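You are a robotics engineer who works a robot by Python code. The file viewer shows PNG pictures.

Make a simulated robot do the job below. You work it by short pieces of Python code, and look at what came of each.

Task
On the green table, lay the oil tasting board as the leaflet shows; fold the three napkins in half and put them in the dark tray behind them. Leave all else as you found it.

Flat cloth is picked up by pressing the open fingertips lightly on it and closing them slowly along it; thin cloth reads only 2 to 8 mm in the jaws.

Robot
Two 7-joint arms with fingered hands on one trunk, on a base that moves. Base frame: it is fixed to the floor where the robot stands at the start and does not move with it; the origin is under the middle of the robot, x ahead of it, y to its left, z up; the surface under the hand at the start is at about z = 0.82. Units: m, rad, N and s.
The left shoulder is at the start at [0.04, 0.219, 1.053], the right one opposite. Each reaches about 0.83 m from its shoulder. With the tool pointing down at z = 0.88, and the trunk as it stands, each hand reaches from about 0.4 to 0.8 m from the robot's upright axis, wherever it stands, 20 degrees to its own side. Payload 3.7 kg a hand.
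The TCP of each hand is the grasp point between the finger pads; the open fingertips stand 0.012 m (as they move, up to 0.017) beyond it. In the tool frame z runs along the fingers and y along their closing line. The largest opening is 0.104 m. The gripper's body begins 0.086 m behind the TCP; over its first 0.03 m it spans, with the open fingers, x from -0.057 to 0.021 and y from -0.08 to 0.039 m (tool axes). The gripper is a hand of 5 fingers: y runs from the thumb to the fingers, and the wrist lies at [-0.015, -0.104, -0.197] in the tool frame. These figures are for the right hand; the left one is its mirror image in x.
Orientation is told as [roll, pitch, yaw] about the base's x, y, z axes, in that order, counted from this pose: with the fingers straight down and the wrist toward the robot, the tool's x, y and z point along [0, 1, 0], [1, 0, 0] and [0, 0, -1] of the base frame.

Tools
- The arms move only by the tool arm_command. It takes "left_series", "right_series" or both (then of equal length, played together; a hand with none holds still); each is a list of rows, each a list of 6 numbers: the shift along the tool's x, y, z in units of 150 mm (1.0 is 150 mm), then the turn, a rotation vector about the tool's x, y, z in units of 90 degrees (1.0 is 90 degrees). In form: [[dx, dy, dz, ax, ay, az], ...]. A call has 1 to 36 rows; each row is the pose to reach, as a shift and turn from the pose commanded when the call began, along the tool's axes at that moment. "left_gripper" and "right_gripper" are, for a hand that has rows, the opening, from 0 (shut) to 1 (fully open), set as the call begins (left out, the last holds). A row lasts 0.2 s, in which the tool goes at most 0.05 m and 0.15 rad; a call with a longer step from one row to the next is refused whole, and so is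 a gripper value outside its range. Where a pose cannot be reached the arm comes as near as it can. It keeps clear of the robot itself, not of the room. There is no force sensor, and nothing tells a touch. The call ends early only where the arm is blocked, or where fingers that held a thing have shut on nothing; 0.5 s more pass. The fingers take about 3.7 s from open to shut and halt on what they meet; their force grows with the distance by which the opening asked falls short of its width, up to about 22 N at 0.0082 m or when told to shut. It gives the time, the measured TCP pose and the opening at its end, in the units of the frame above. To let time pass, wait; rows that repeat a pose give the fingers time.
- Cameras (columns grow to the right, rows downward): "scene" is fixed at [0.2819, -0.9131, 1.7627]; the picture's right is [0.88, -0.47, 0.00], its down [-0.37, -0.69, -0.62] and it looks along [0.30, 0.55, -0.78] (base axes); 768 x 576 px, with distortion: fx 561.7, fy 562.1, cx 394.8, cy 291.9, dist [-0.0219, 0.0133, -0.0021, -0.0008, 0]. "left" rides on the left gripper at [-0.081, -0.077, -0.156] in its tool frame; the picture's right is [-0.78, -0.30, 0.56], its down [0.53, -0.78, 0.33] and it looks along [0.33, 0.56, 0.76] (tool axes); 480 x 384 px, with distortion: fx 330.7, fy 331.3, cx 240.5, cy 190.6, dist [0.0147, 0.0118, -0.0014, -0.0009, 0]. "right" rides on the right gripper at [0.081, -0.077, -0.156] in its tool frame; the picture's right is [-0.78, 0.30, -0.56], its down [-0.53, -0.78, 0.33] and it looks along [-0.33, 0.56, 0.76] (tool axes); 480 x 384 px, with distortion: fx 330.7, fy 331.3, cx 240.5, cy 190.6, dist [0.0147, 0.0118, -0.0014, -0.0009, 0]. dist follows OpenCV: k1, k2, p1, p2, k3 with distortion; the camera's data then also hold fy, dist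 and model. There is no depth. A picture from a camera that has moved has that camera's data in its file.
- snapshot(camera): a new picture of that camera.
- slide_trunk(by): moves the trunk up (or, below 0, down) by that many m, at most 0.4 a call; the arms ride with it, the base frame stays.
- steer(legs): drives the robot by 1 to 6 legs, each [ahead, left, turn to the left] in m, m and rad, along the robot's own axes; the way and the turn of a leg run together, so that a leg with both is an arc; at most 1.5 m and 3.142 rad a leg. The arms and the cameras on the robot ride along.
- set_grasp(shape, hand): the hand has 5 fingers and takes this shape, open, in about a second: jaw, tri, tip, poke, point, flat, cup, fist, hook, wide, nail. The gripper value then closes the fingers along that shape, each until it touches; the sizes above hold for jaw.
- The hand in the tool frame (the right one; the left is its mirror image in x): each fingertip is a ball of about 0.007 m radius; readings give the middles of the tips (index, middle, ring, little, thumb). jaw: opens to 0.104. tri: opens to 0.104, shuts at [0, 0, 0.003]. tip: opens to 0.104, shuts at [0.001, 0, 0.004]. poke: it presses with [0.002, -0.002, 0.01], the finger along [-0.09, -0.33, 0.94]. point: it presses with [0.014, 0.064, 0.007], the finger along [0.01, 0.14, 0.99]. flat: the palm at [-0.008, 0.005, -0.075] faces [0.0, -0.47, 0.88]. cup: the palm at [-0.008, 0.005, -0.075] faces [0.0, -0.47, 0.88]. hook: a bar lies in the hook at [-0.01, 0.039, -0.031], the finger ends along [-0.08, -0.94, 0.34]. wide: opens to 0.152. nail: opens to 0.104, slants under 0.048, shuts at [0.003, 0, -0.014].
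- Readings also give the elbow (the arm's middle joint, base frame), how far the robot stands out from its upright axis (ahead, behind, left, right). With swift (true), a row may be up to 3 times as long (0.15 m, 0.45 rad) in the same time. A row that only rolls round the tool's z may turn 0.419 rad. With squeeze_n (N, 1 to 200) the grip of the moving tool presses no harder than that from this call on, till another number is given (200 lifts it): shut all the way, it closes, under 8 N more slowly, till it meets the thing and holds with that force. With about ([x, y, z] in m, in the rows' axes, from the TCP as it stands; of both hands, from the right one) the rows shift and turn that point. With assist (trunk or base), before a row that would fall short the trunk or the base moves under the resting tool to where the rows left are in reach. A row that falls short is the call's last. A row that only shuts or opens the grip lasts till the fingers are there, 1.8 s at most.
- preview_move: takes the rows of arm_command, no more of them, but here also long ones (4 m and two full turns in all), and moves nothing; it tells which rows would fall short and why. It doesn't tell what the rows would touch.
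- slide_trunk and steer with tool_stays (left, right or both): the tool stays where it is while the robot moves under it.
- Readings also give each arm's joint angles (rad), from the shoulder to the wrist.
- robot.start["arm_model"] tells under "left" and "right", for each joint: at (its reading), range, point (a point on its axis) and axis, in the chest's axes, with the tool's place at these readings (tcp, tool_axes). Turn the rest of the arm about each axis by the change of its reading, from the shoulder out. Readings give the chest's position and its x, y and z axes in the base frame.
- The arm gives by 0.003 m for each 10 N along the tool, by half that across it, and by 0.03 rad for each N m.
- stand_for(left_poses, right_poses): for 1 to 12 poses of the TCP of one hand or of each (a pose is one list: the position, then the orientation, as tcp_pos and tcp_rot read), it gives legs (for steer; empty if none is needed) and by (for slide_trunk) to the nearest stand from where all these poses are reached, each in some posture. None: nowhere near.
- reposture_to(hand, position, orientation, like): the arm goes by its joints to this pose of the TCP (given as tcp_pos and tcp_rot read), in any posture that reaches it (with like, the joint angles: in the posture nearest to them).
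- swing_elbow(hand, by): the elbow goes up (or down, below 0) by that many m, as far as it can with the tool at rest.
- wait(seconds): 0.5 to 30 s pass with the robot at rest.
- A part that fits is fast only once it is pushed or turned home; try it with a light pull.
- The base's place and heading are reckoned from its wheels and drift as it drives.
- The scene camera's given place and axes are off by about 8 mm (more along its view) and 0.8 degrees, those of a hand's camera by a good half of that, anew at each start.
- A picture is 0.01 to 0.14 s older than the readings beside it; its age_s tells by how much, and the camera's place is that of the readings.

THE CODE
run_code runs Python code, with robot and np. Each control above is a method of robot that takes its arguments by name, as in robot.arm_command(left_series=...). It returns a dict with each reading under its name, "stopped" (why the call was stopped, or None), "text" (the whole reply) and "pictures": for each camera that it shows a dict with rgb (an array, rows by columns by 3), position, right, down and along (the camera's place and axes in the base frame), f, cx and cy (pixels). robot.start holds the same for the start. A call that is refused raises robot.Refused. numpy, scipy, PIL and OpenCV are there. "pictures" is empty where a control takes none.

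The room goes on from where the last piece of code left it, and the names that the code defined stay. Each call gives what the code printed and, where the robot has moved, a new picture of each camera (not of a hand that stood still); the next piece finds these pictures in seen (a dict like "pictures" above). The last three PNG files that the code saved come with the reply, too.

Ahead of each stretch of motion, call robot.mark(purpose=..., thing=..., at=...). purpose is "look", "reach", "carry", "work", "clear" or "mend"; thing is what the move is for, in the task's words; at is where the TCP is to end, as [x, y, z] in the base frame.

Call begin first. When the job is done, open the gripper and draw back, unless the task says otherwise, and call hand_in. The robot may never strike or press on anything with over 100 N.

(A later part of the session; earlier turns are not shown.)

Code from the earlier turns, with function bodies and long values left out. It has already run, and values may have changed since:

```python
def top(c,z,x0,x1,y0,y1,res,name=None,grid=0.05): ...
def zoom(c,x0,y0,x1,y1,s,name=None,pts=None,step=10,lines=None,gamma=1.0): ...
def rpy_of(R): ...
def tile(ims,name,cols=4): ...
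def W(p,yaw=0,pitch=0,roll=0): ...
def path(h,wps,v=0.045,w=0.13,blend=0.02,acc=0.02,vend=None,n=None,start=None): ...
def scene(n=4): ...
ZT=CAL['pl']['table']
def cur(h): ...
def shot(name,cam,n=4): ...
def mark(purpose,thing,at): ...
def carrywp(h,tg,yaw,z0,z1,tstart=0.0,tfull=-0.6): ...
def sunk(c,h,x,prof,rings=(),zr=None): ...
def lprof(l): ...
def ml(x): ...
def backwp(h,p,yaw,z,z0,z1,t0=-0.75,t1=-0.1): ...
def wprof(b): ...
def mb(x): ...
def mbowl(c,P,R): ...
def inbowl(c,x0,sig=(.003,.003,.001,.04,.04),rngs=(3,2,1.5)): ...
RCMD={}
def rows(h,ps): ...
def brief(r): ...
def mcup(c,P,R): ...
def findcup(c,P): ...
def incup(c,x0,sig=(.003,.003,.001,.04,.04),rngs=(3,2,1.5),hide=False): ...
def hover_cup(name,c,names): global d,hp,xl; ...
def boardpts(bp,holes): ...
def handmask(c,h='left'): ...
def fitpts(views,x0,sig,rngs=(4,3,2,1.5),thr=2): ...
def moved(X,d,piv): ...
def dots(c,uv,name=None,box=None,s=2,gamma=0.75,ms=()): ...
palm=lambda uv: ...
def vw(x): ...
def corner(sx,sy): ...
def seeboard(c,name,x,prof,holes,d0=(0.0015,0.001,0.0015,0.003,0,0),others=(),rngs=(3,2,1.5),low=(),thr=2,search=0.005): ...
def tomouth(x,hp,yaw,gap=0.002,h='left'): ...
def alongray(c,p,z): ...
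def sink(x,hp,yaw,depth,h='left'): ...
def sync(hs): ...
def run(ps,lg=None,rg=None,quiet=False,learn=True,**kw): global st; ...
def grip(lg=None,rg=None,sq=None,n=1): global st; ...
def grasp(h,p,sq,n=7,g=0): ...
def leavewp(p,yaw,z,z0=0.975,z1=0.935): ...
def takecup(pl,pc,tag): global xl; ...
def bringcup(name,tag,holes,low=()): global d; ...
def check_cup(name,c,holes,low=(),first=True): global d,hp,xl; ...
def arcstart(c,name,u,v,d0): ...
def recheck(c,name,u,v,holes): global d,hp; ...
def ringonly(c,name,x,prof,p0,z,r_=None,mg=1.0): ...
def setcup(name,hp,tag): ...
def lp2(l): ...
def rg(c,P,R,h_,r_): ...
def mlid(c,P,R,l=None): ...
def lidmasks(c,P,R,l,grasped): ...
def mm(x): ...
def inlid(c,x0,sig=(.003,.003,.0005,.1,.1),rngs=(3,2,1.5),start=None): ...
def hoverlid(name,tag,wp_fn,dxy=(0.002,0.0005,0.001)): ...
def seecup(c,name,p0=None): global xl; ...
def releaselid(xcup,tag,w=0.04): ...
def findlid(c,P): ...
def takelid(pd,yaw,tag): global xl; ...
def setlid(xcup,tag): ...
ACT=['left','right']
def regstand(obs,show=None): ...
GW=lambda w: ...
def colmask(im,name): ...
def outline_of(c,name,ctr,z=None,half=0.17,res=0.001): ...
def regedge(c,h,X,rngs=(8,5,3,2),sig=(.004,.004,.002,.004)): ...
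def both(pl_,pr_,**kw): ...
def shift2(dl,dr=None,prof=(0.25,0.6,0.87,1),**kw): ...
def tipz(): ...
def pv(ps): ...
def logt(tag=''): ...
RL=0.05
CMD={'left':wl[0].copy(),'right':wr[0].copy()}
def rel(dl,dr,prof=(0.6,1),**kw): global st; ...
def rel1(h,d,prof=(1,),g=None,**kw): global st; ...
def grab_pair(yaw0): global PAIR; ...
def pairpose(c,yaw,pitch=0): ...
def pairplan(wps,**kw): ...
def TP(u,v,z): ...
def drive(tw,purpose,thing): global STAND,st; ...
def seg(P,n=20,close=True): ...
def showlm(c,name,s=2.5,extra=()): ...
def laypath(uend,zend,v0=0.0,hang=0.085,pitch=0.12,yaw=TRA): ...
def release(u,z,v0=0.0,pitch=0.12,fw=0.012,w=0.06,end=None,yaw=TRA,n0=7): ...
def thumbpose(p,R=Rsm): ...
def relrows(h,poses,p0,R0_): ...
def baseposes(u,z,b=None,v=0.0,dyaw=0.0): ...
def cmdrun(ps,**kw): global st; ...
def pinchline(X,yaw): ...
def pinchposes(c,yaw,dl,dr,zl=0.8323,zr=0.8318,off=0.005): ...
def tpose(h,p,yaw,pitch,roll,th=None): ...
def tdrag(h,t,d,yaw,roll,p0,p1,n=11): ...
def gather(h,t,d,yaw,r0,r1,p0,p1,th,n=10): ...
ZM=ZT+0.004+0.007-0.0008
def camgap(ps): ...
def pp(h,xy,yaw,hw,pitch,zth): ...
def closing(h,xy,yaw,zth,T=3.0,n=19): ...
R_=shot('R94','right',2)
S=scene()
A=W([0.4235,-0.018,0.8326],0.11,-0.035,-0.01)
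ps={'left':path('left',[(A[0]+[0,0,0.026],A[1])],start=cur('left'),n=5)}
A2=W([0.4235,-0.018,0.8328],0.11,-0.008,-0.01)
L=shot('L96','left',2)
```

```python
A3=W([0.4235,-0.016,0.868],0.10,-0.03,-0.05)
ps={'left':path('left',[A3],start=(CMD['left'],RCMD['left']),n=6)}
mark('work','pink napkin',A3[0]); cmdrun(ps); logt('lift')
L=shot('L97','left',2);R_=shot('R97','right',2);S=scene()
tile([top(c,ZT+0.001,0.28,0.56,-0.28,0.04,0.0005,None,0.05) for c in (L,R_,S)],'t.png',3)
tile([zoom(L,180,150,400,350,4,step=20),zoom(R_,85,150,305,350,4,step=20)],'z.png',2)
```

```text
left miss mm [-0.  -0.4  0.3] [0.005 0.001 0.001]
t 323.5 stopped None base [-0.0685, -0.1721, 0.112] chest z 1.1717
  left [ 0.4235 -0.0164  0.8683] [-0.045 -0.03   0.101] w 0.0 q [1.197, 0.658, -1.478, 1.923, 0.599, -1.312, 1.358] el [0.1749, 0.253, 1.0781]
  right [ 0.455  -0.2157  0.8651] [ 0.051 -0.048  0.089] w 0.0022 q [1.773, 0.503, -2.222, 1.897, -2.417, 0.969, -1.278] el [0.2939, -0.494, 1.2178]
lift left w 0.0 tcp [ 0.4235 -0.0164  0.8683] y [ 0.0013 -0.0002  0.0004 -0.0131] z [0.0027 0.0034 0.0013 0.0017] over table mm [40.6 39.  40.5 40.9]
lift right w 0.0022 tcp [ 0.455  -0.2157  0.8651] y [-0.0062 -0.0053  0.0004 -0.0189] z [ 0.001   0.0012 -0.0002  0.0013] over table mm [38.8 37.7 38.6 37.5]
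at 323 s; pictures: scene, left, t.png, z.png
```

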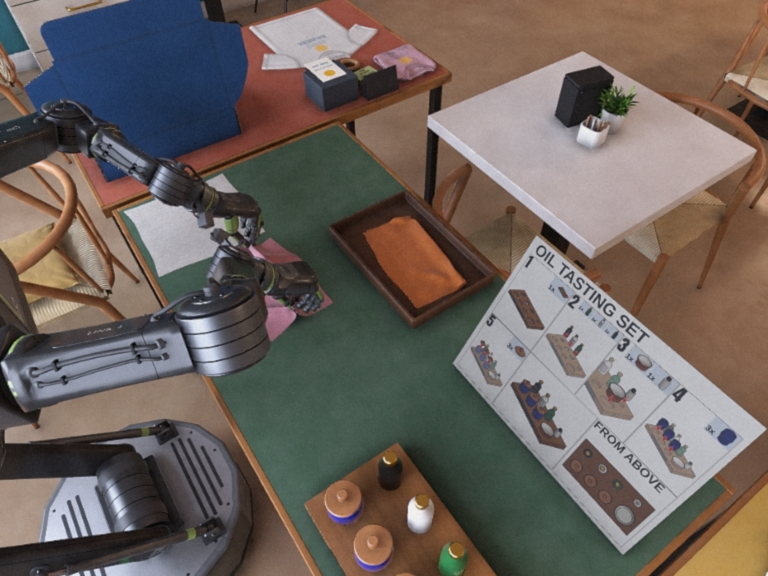

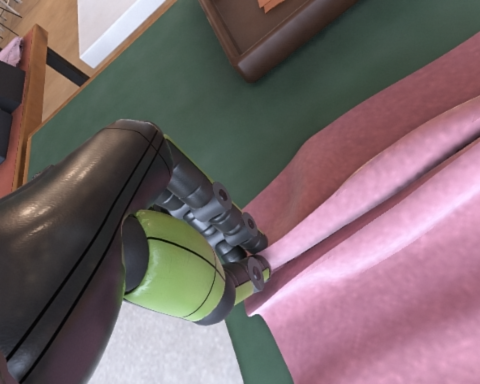

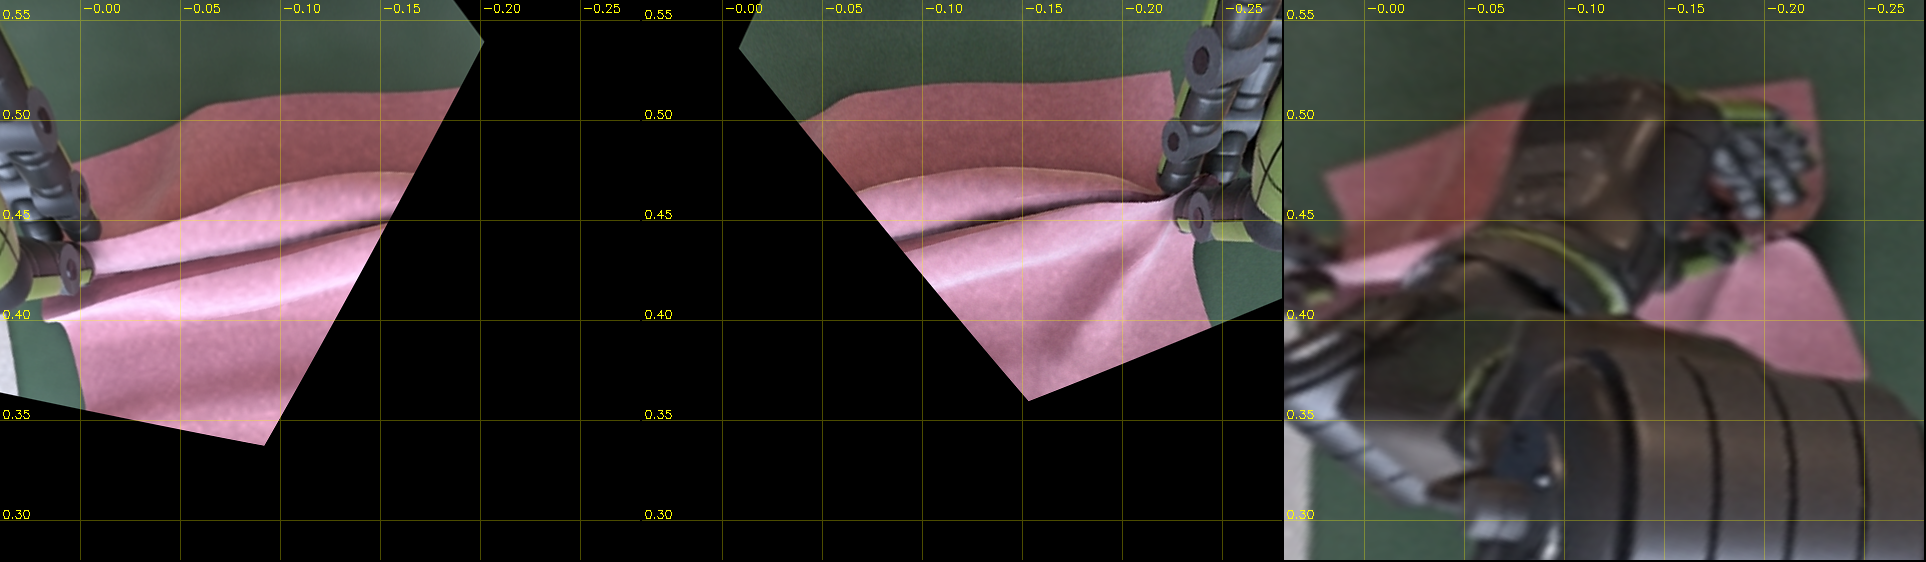

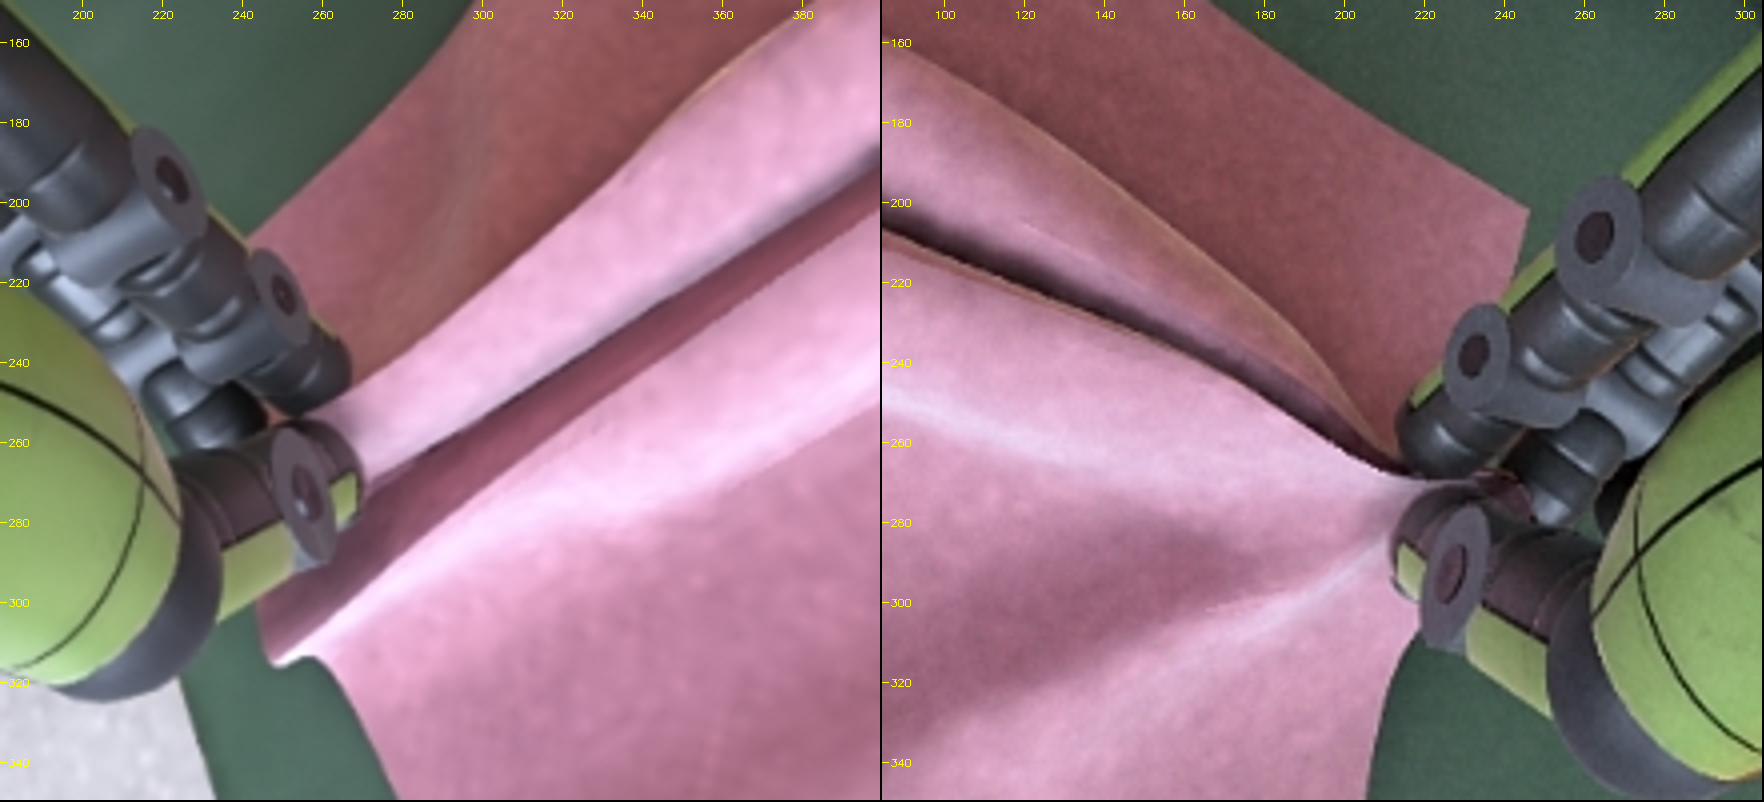

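```python
for h in ACT: CMD[h]=cur(h)[0].copy()
D0={'left':W([0.402,-0.018,0.846],0.10,0.0,-0.05),'right':W([0.445,-0.216,0.846],0.09,0.0,0.05)}
ps={h:path(h,[D0[h]],start=(CMD[h],RCMD[h]),n=4) for h in ACT}
mark('mend','pink napkin',D0['left'][0]); cmdrun(ps)
MID={'left':np.array([0.011,0.0405,0.0042]),'right':np.array([-0.011,0.0405,0.004])}
A={'left':tpose('left',[0.464,-0.009,ZM+0.03],0.09,0.28,-0.05,MID['left']),'right':tpose('right',[0.506,-0.222,ZM+0.03],0.09,0.28,0.06,MID['right'])}
ps={h:[D0[h]]*3+path(h,[(D0[h][0]+[0,0,0.03],D0[h][1]),A[h]],start=D0[h],n=8,blend=0.008) for h in ACT}
print(camgap(ps)); cmdrun(ps,left_gripper=GW(0.065),right_gripper=GW(0.065),squeeze_n=200); logt('hover')
L=shot('L98','left',2);R_=shot('R98','right',2);S=scene()
tile([top(c,ZT+0.001,0.26,0.62,-0.29,0.05,0.0006,None,0.05) for c in (L,R_,S)],'t.png',3)
```

```text
left miss mm [ 0.1 -0.1  0.1] [0.002 0.001 0.   ]
  right miss mm [-0.2  0.2  0.1] [ 0.     0.    -0.002]
t 324.7 stopped None base [-0.0685, -0.1721, 0.112] chest z 1.1718
  left [ 0.4021 -0.0181  0.8461] [-0.048  0.     0.1  ] w 0.0 q [1.145, 0.672, -1.494, 1.958, 0.567, -1.314, 1.388] el [0.1672, 0.256, 1.0659]
  right [ 0.4448 -0.2158  0.8461] [0.05  0.    0.088] w 0.0022 q [1.738, 0.492, -2.229, 1.88, -2.396, 0.955, -1.285] el [0.2972, -0.4899, 1.208]
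0.054794402350710314
  left miss mm [-0.4  0.6 -0.2] [-0.001 -0.002  0.002]
  right miss mm [0.3 0.1 0.2] [ 0.001 -0.     0.002]
t 328.0 stopped None base [-0.0685, -0.1721, 0.112] chest z 1.1722
  left [ 0.4271 -0.0226  0.8741] [-0.051  0.278  0.092] w 0.0652 q [1.258, 0.555, -1.4, 1.67, 1.0, -1.386, 1.117] el [0.2, 0.2281, 1.0899]
  right [ 0.4679 -0.2145  0.8744] [0.061 0.28  0.093] w 0.0637 q [1.77, 0.464, -2.122, 1.597, -1.761, 0.916, -1.854] el [0.2981, -0.481, 1.22]
hover left w 0.0652 tcp [ 0.4271 -0.0226  0.8741] y [ 0.0391  0.0395  0.0402 -0.0396] z [ 0.0035  0.0042 -0.0004  0.003 ] over table mm [34.9 33.3 36.7 56.7]
hover right w 0.0637 tcp [ 0.4679 -0.2145  0.8744] y [ 0.0382  0.0393  0.0398 -0.0403] z [ 0.0042  0.0043 -0.0004  0.0036] over table mm [34.8 33.4 36.8 56.7]
at 328 s; pictures: scene, right, left, t.png
```

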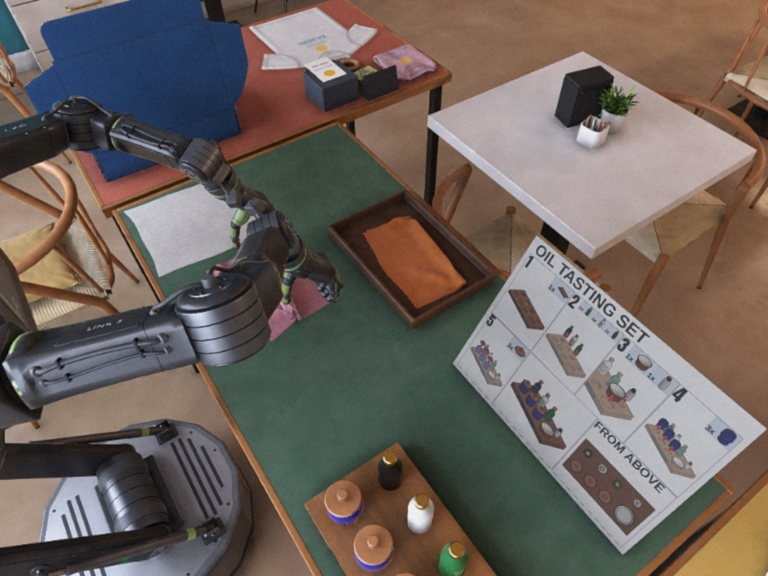

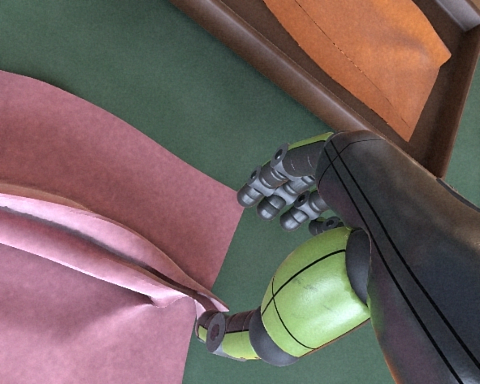

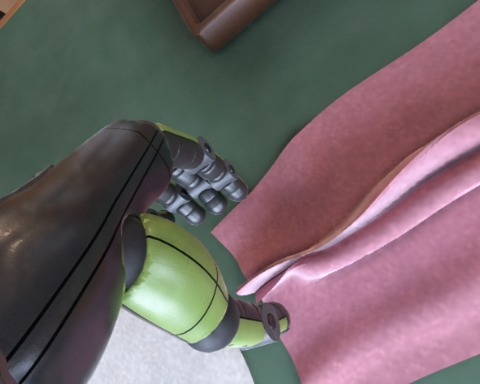

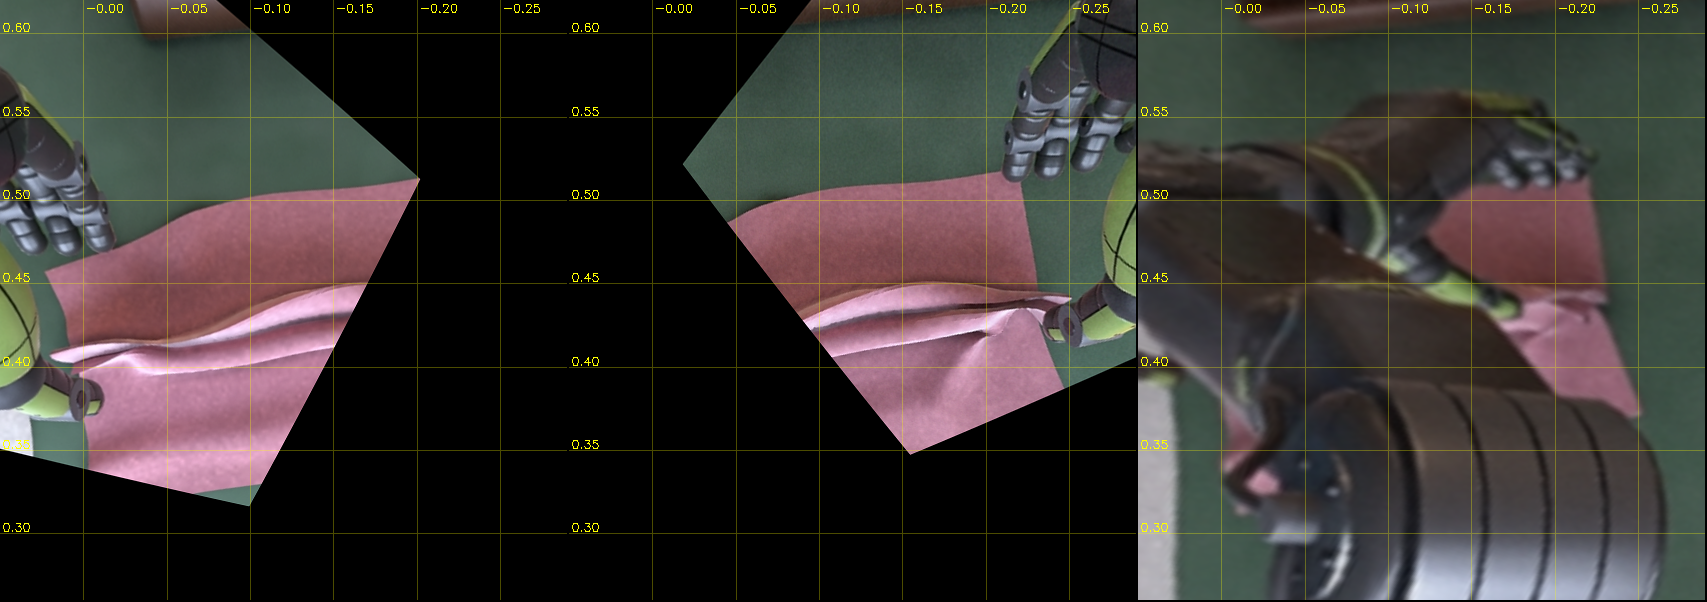

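```python
A={'left':tpose('left',[0.453,-0.006,ZM+0.0004],0.12,0.28,-0.09,MID['left']),'right':tpose('right',[0.502,-0.206,ZM+0.0008],0.16,0.28,0.09,MID['right'])}
DD={'left':np.array([0.063,0.008,0]),'right':np.array([0.052,0.004,0])}
ps={}
for h in ACT:
    a=path(h,[(A[h][0]+[0,0,0.01],A[h][1]),A[h]],start=(CMD[h],RCMD[h]),n=5,acc=0.006,vend=0.002,blend=0.005)
    ps[h]=a+[A[h]]+[(A[h][0]+DD[h]*s,A[h][1]) for s in (1-np.cos(np.linspace(0,np.pi,8)[1:]))/2]
g_=camgap(ps); print(g_)
if g_>0.048:
    mark('mend','pink napkin',ps['left'][-1][0]); cmdrun(ps); logt('drawn')
    L=shot('L99','left',2);R_=shot('R99','right',2);S=scene()
    tile([top(c,ZT+0.001,0.26,0.62,-0.29,0.05,0.0006,None,0.05) for c in (L,R_,S)],'t.png',3)
```

```text
0.05535803607154045
  left miss mm [-0.2  0.1  0.8] [-0.002 -0.002 -0.002]
  right miss mm [0.4 0.1 0.7] [-0.     0.    -0.001]
t 330.9 stopped None base [-0.0685, -0.1721, 0.112] chest z 1.1718
  left [ 0.4798 -0.0129  0.8459] [-0.092  0.278  0.118] w 0.0659 q [1.234, 0.473, -1.393, 1.391, 1.019, -1.253, 0.991] el [0.2111, 0.206, 1.079]
  right [ 0.5156 -0.1974  0.846 ] [0.09  0.28  0.159] w 0.063 q [1.639, 0.367, -2.068, 1.295, -1.656, 0.848, -2.121] el [0.31, -0.4501, 1.1832]
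drawn left w 0.0659 tcp [ 0.4798 -0.0129  0.8459] y [ 0.0391  0.0391  0.0402 -0.0396] z [ 0.0035  0.0042 -0.0004  0.003 ] over table mm [ 6.9  4.8  7.4 28.5]
drawn right w 0.063 tcp [ 0.5156 -0.1974  0.846 ] y [ 0.0382  0.0383  0.0398 -0.0403] z [ 0.0042  0.0045 -0.0004  0.0036] over table mm [ 6.6  4.8  7.6 28.3]
at 331 s; pictures: scene, right, left, t.png
```

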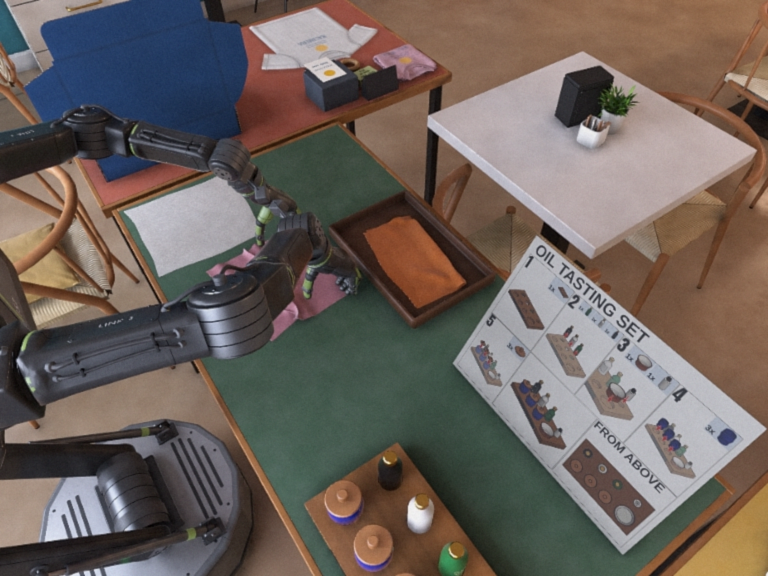

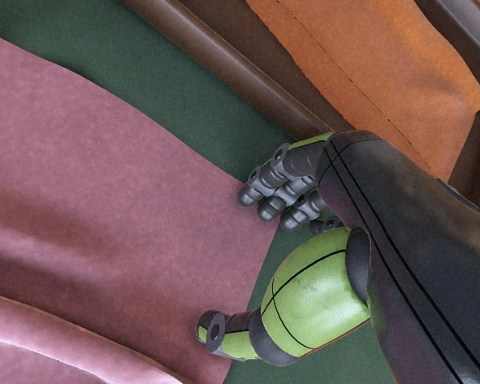

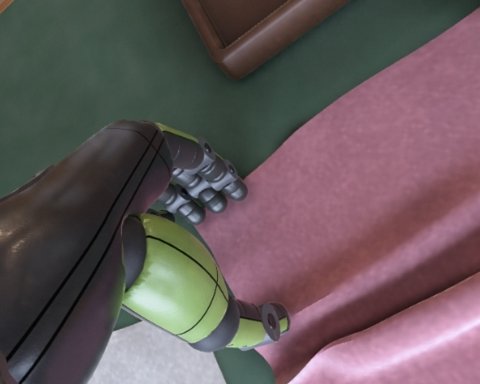

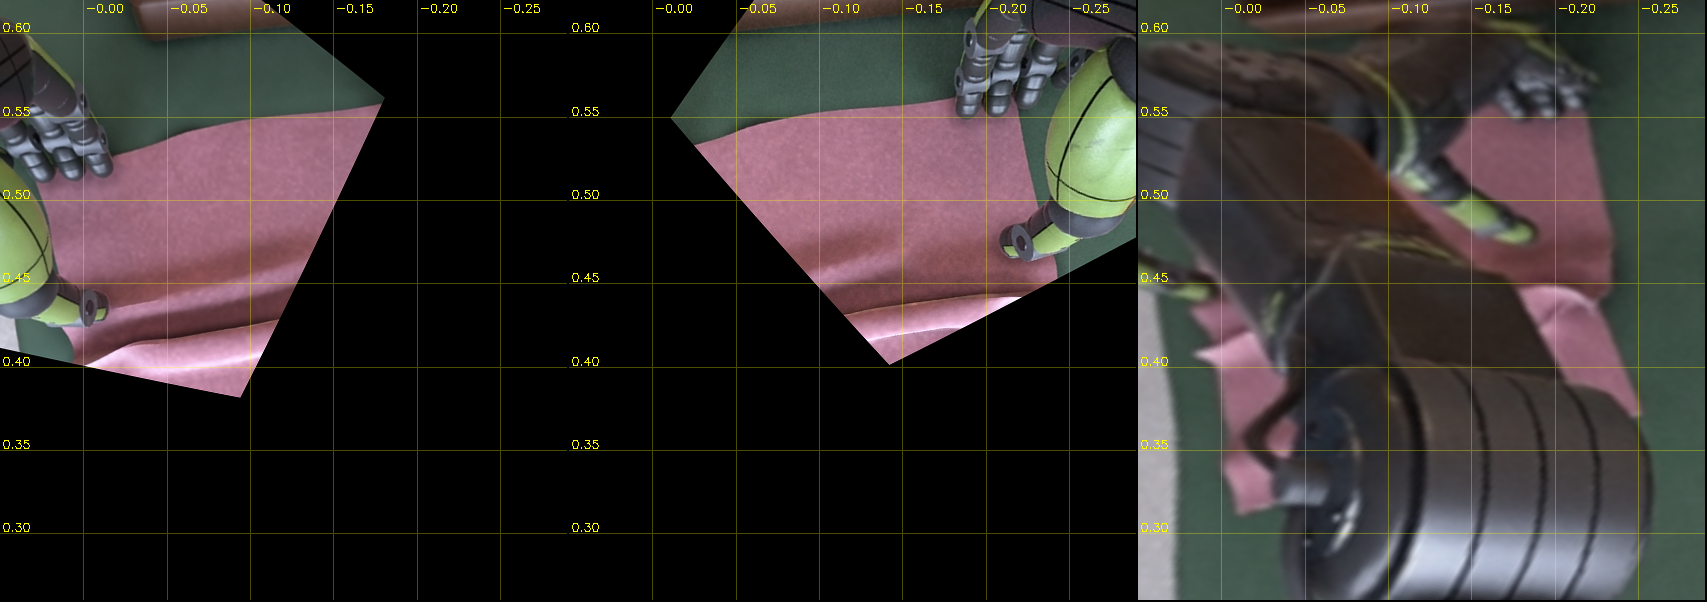

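```python
THD=np.array([0,-0.040,0.003]); ZH=ZT+0.0042+0.007-0.0009
A={'left':tpose('left',[0.334,-0.028,ZH],0.16,-0.33,-0.06,THD),'right':tpose('right',[0.377,-0.223,ZH+0.0003],0.18,-0.33,0.06,THD)}
DD={'left':np.array([-0.052,-0.008,0]),'right':np.array([-0.072,-0.010,0])}
ps={}
for h in ACT:
    a=path(h,[(CMD[h]+[-0.005,0,0.03],RCMD[h]),(A[h][0]+[0.005,0,0.03],A[h][1]),A[h]],start=(CMD[h],RCMD[h]),n=12,acc=0.012,vend=0.002,blend=0.01)
    t=A[h][0]+A[h][1]@THD; e=rpy_of(A[h][1]); ps[h]=a+[A[h]]+[tpose(h,t+DD[h]*s,e[2],e[1]+0.18*np.clip((s-0.4)/0.6,0,1),e[0],THD) for s in (1-np.cos(np.linspace(0,np.pi,9)[1:]))/2]
g_=camgap(ps); print(g_)
if g_>0.048:
    mark('mend','pink napkin',ps['left'][-1][0]); cmdrun(ps); logt('drawn')
    L=shot('L100','left',2);R_=shot('R100','right',2);S=scene()
    tile([top(c,ZT+0.001,0.24,0.60,-0.29,0.05,0.0006,None,0.05) for c in (L,R_,S)],'t.png',3)
```

```text
0.05627110180847167
right hand would fall short: row 9, 10, 11, 12, 13, 14, 15, 16, 17, 18, 19 (row 9: joint 3, 5 at its end (1 is at the shoulder); short by 0.013 m and 0.035 rad; another posture of the arm reaches the last pose; with assist the robot looks for a place from which the rows are in reach)
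left fingertips at the last pose, as now bent (base frame): [[0.364, -0.031, 0.839], [0.363, -0.014, 0.839], [0.36, 0.002, 0.842], [0.357, 0.018, 0.853], [0.286, -0.038, 0.828]]
right fingertips at the last pose, as now bent (base frame): [[0.385, -0.215, 0.839], [0.388, -0.232, 0.838], [0.392, -0.249, 0.841], [0.393, -0.263, 0.853], [0.309, -0.235, 0.828]]
drawn left w 0.0659 tcp [ 0.4798 -0.0129  0.8459] y [ 0.0391  0.0391  0.0402 -0.0396] z [ 0.0035  0.0042 -0.0004  0.003 ] over table mm [ 6.9  4.8  7.4 28.5]
drawn right w 0.063 tcp [ 0.5156 -0.1974  0.846 ] y [ 0.0382  0.0383  0.0398 -0.0403] z [ 0.0042  0.0045 -0.0004  0.0036] over table mm [ 6.6  4.8  7.6 28.3]
at 331 s; pictures: scene, t.png
```

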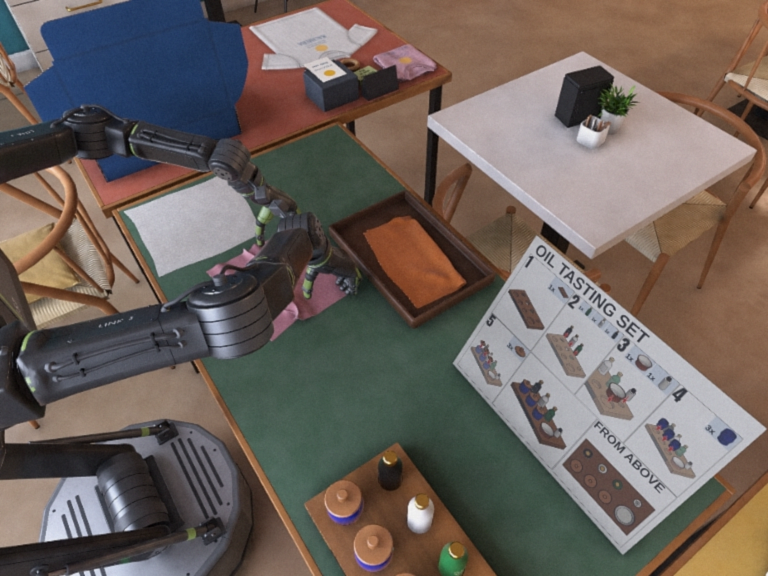

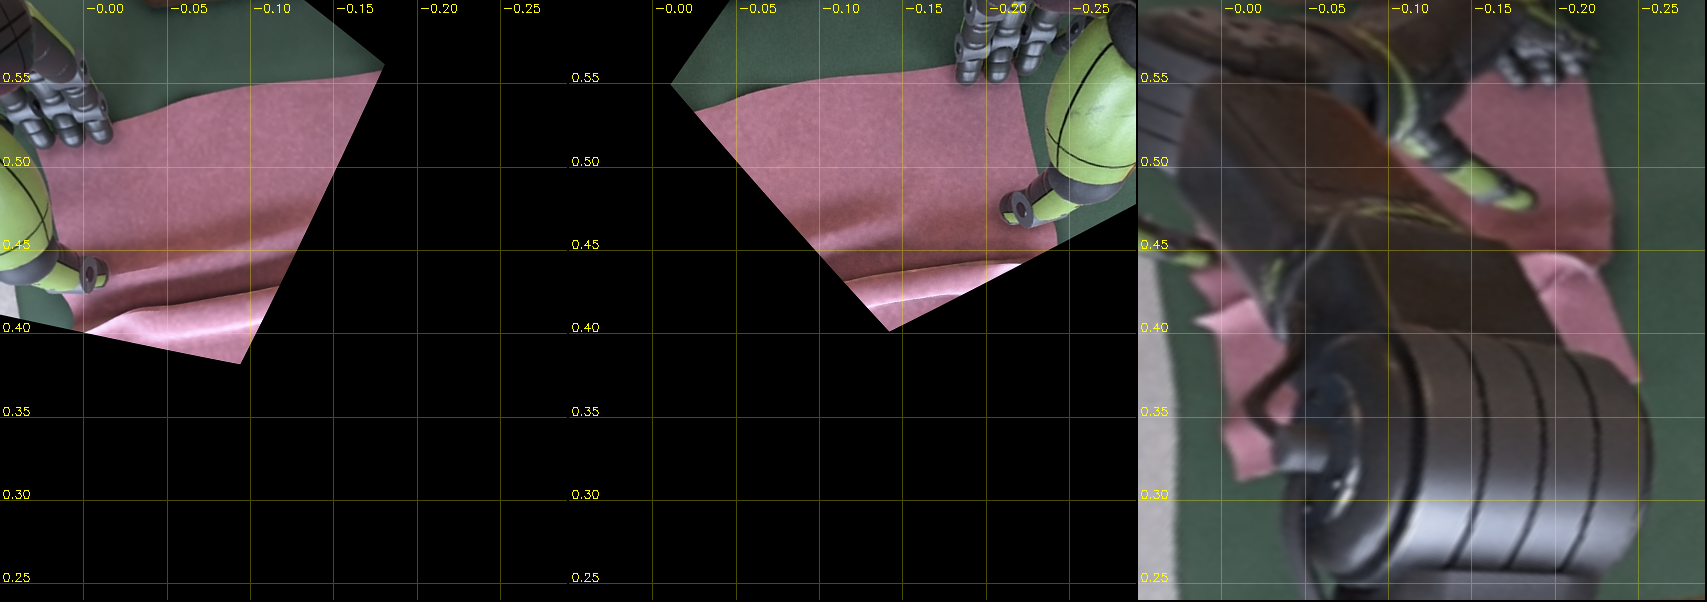

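```python
A={'left':tpose('left',[0.334,-0.028,ZH],0.10,-0.3,-0.06,THD),'right':tpose('right',[0.377,-0.223,ZH+0.0003],0.04,-0.25,0.08,THD)}
ps={}
for h in ACT:
    a=path(h,[(CMD[h]+[-0.005,0,0.03],RCMD[h]),(A[h][0]+[0.005,0,0.03],A[h][1]),A[h]],start=(CMD[h],RCMD[h]),n=12,acc=0.012,vend=0.002,blend=0.01)
    t=A[h][0]+A[h][1]@THD; e=rpy_of(A[h][1]); ps[h]=a+[A[h]]+[tpose(h,t+DD[h]*s,e[2],e[1]+0.14*np.clip((s-0.4)/0.6,0,1),e[0],THD) for s in (1-np.cos(np.linspace(0,np.pi,9)[1:]))/2]
g_=camgap(ps); print(g_)
if g_>0.048:
    mark('mend','pink napkin',ps['left'][-1][0])
    if cmdrun(ps):
        logt('drawn'); L=shot('L100','left',2);R_=shot('R100','right',2);S=scene()
        tile([top(c,ZT+0.001,0.24,0.60,-0.29,0.05,0.0006,None,0.05) for c in (L,R_,S)],'t.png',3)
```

```text
0.05631152690906788
  left miss mm [ 0.3 -0.1  1.9] [ 0.002 -0.     0.003]
  right miss mm [-1.1  0.6  0.8] [0.003 0.003 0.004]
t 335.7 stopped None base [-0.0685, -0.1721, 0.112] chest z 1.1721
  left [ 0.3211 -0.032   0.8399] [-0.058 -0.161  0.102] w 0.0673 q [0.991, 0.73, -1.59, 2.281, 0.169, -1.496, 1.611] el [0.1361, 0.2671, 1.0361]
  right [ 0.3433 -0.2311  0.8371] [ 0.083 -0.107  0.044] w 0.0576 q [1.628, 0.555, -2.267, 2.271, -2.766, 1.335, -0.932] el [0.2918, -0.509, 1.176]
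drawn left w 0.0673 tcp [ 0.3211 -0.032   0.8399] y [ 0.0391  0.0391  0.0402 -0.041 ] z [ 0.0035  0.0042 -0.0004  0.0036] over table mm [17.6 16.  19.8  4.4]
drawn right w 0.0576 tcp [ 0.3433 -0.2311  0.8371] y [ 0.034   0.0373  0.0328 -0.036 ] z [ 0.0037  0.0038 -0.0004  0.003 ] over table mm [12.2 11.  13.3  4.9]
at 336 s; pictures: scene, right, left, t.png
```

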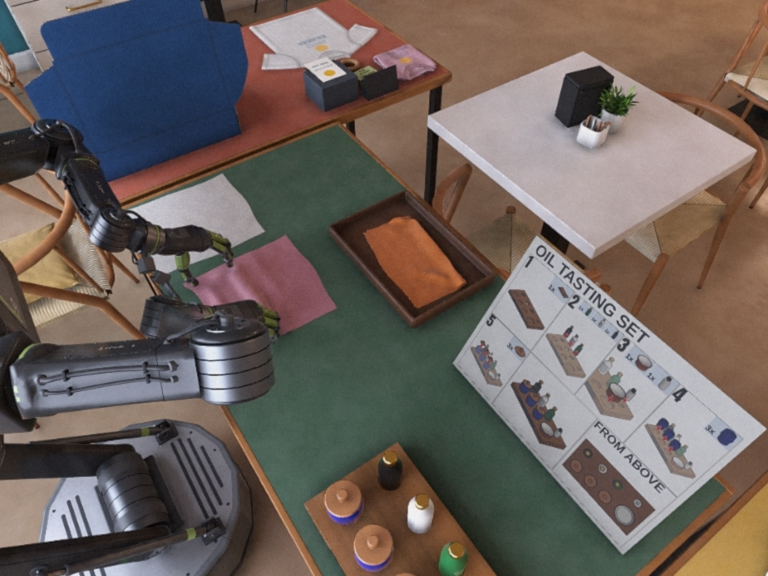

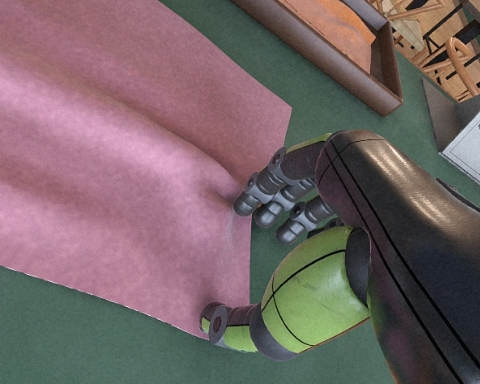

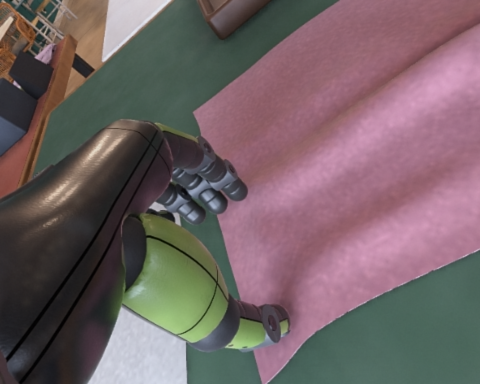

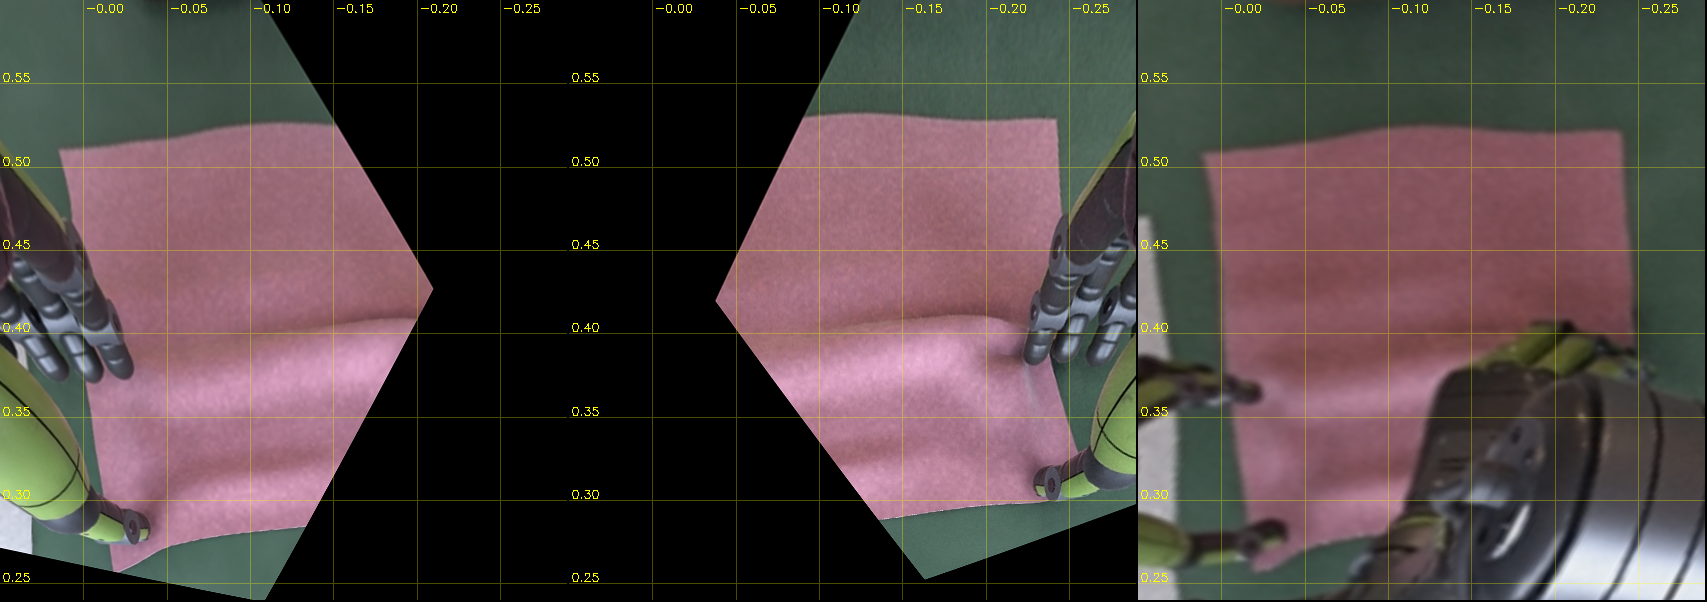

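```python
A={'left':W([0.3905,-0.026,0.8327],0.10,-0.04,-RL),'right':W([0.414,-0.2215,0.8330],0.10,-0.04,RL)}
ps={h:path(h,[(CMD[h]+[0.002,0,0.025],RCMD[h]),(A[h][0]+[0,0,0.025],A[h][1]),A[h]],start=(CMD[h],RCMD[h]),n=10,acc=0.01,vend=0.002,blend=0.008) for h in ACT}
print(camgap(ps)); mark('reach','pink napkin',A['left'][0]); cmdrun(ps,left_gripper=GW(0.04),right_gripper=GW(0.04)); logt('press')
L=shot('L101','left',2);R_=shot('R101','right',2);S=scene()
tile([top(c,ZT+0.001,0.24,0.60,-0.29,0.05,0.0006,None,0.05) for c in (L,R_,S)],'t.png',3)
```

```text
0.05081346302567123
  left miss mm [-40.4  -3.2  28.3] [ 0.    -0.073 -0.   ]
  right miss mm [-40.3  -6.   27.2] [ 0.023 -0.041 -0.032]
t 337.3 stopped stopped in row 4 (right hand): the held thing left the tool; the commanded pose is now the measured one base [-0.0684, -0.1721, 0.112] chest z 1.1723
  left [ 0.3501 -0.0292  0.861 ] [-0.057 -0.112  0.1  ] w 0.0396 q [1.08, 0.719, -1.525, 2.213, 0.354, -1.457, 1.539] el [0.1499, 0.266, 1.0549]
  right [ 0.3737 -0.2275  0.8602] [ 0.07  -0.083  0.067] w 0.0392 q [1.719, 0.572, -2.229, 2.206, -2.625, 1.215, -1.054] el [0.288, -0.5141, 1.2021]
['stopped in row 4 (right hand): the held thing left the tool; the commanded pose is now the measured one']
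press left w 0.0396 tcp [ 0.3501 -0.0292  0.861 ] y [ 0.0264  0.0259  0.0277 -0.0276] z [0.0037 0.0035 0.0003 0.0033] over table mm [35.2 34.4 36.9 29.3]
press right w 0.0392 tcp [ 0.3737 -0.2275  0.8602] y [ 0.0268  0.0269  0.0283 -0.028 ] z [ 0.004   0.0041 -0.0007  0.0034] over table mm [33.5 32.3 35.9 29.2]
at 337 s; pictures: scene, right, left, t.png
```

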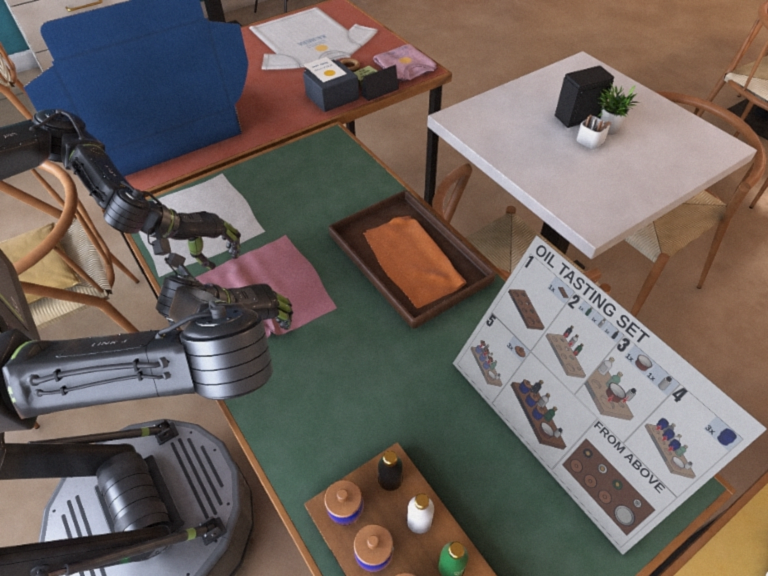

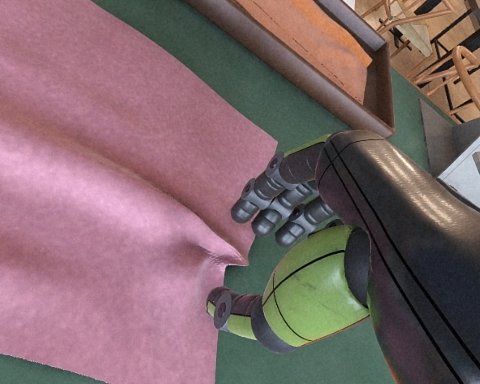

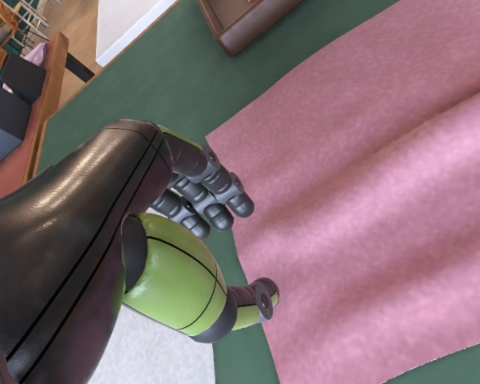

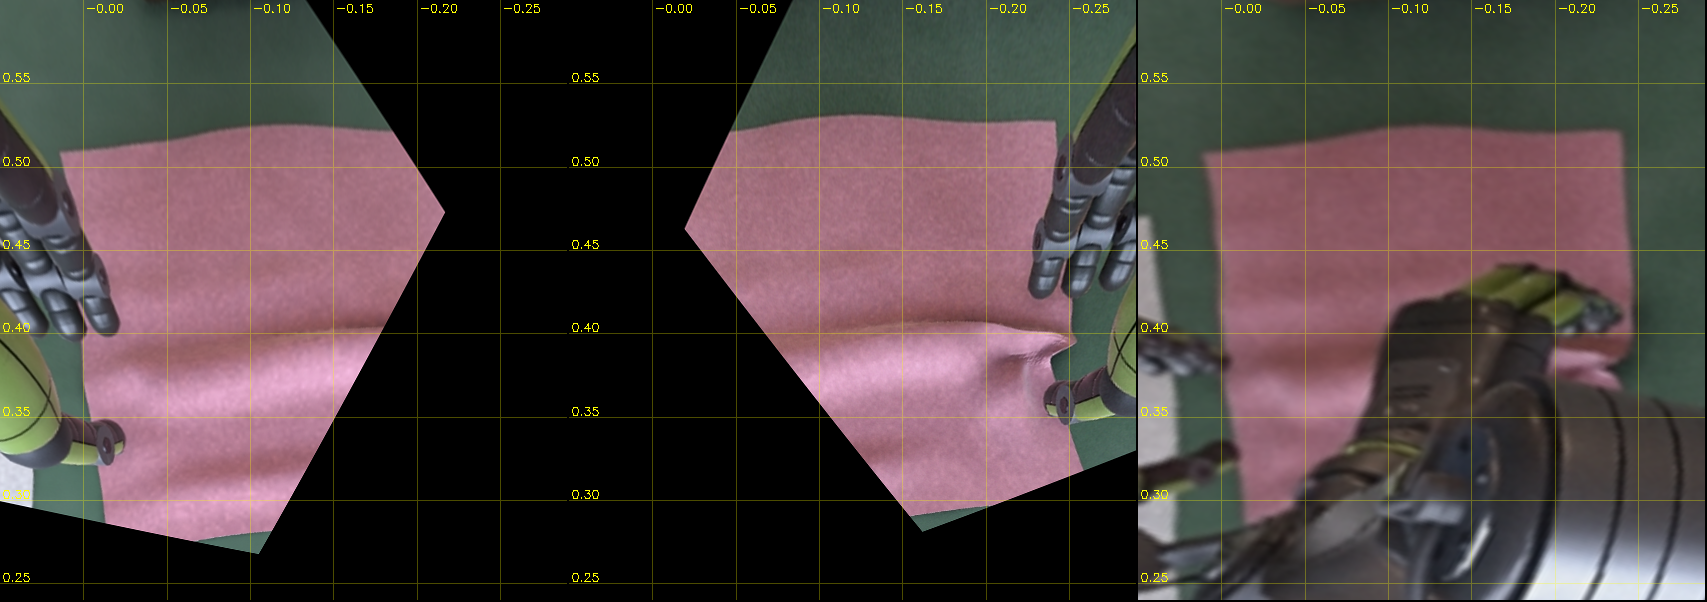

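```python
for h in ACT: RCMD[h]=cur(h)[1]; CMD[h]=cur(h)[0].copy()
THD=np.array([0,-0.0277,0.003])
Ar=tpose('right',[0.314,-0.235,ZH+0.0003],0.04,-0.2,0.07,THD)
a=path('right',[(Ar[0]+[0.002,0,0.014],Ar[1]),Ar],start=cur('right'),n=6,acc=0.008,vend=0.002,blend=0.006)
ps={'right':a+[Ar]+[(Ar[0]+np.array([-0.03,-0.003,0])*s,Ar[1]) for s in (0.15,0.5,0.85,1)]}
print(camgap({'left':[cur('left')]*11,'right':ps['right']})); mark('mend','pink napkin',ps['right'][-1][0]); cmdrun(ps); logt('drawn')
L=shot('L102','left',2);R_=shot('R102','right',2);S=scene()
tile([top(c,ZT+0.001,0.24,0.60,-0.29,0.05,0.0006,None,0.05) for c in (L,R_,S)],'t.png',3)
```

```text
0.0548293429237906
  right miss mm [1.9 0.5 1.8] [ 0.002 -0.007 -0.002]
t 340.0 stopped None base [-0.0684, -0.1721, 0.112] chest z 1.172
  left [ 0.3505 -0.0288  0.8607] [-0.057 -0.112  0.101] w 0.04 q [1.08, 0.719, -1.525, 2.213, 0.354, -1.457, 1.539] el [0.1499, 0.266, 1.0549]
  right [ 0.3125 -0.2366  0.8392] [ 0.072 -0.207  0.038] w 0.0396 q [1.707, 0.361, -2.48, 2.382, -2.862, 1.511, -0.618] el [0.3081, -0.454, 1.1979]
drawn left w 0.04 tcp [ 0.3505 -0.0288  0.8607] y [ 0.0264  0.0269  0.0277 -0.0281] z [0.0037 0.004  0.0003 0.0032] over table mm [35.  33.8 36.7 29. ]
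drawn right w 0.0396 tcp [ 0.3125 -0.2366  0.8392] y [ 0.0268  0.0269  0.0283 -0.0262] z [ 0.004   0.0041 -0.0007  0.0034] over table mm [15.8 14.6 18.3  5.2]
at 340 s; pictures: scene, right, t.png
```

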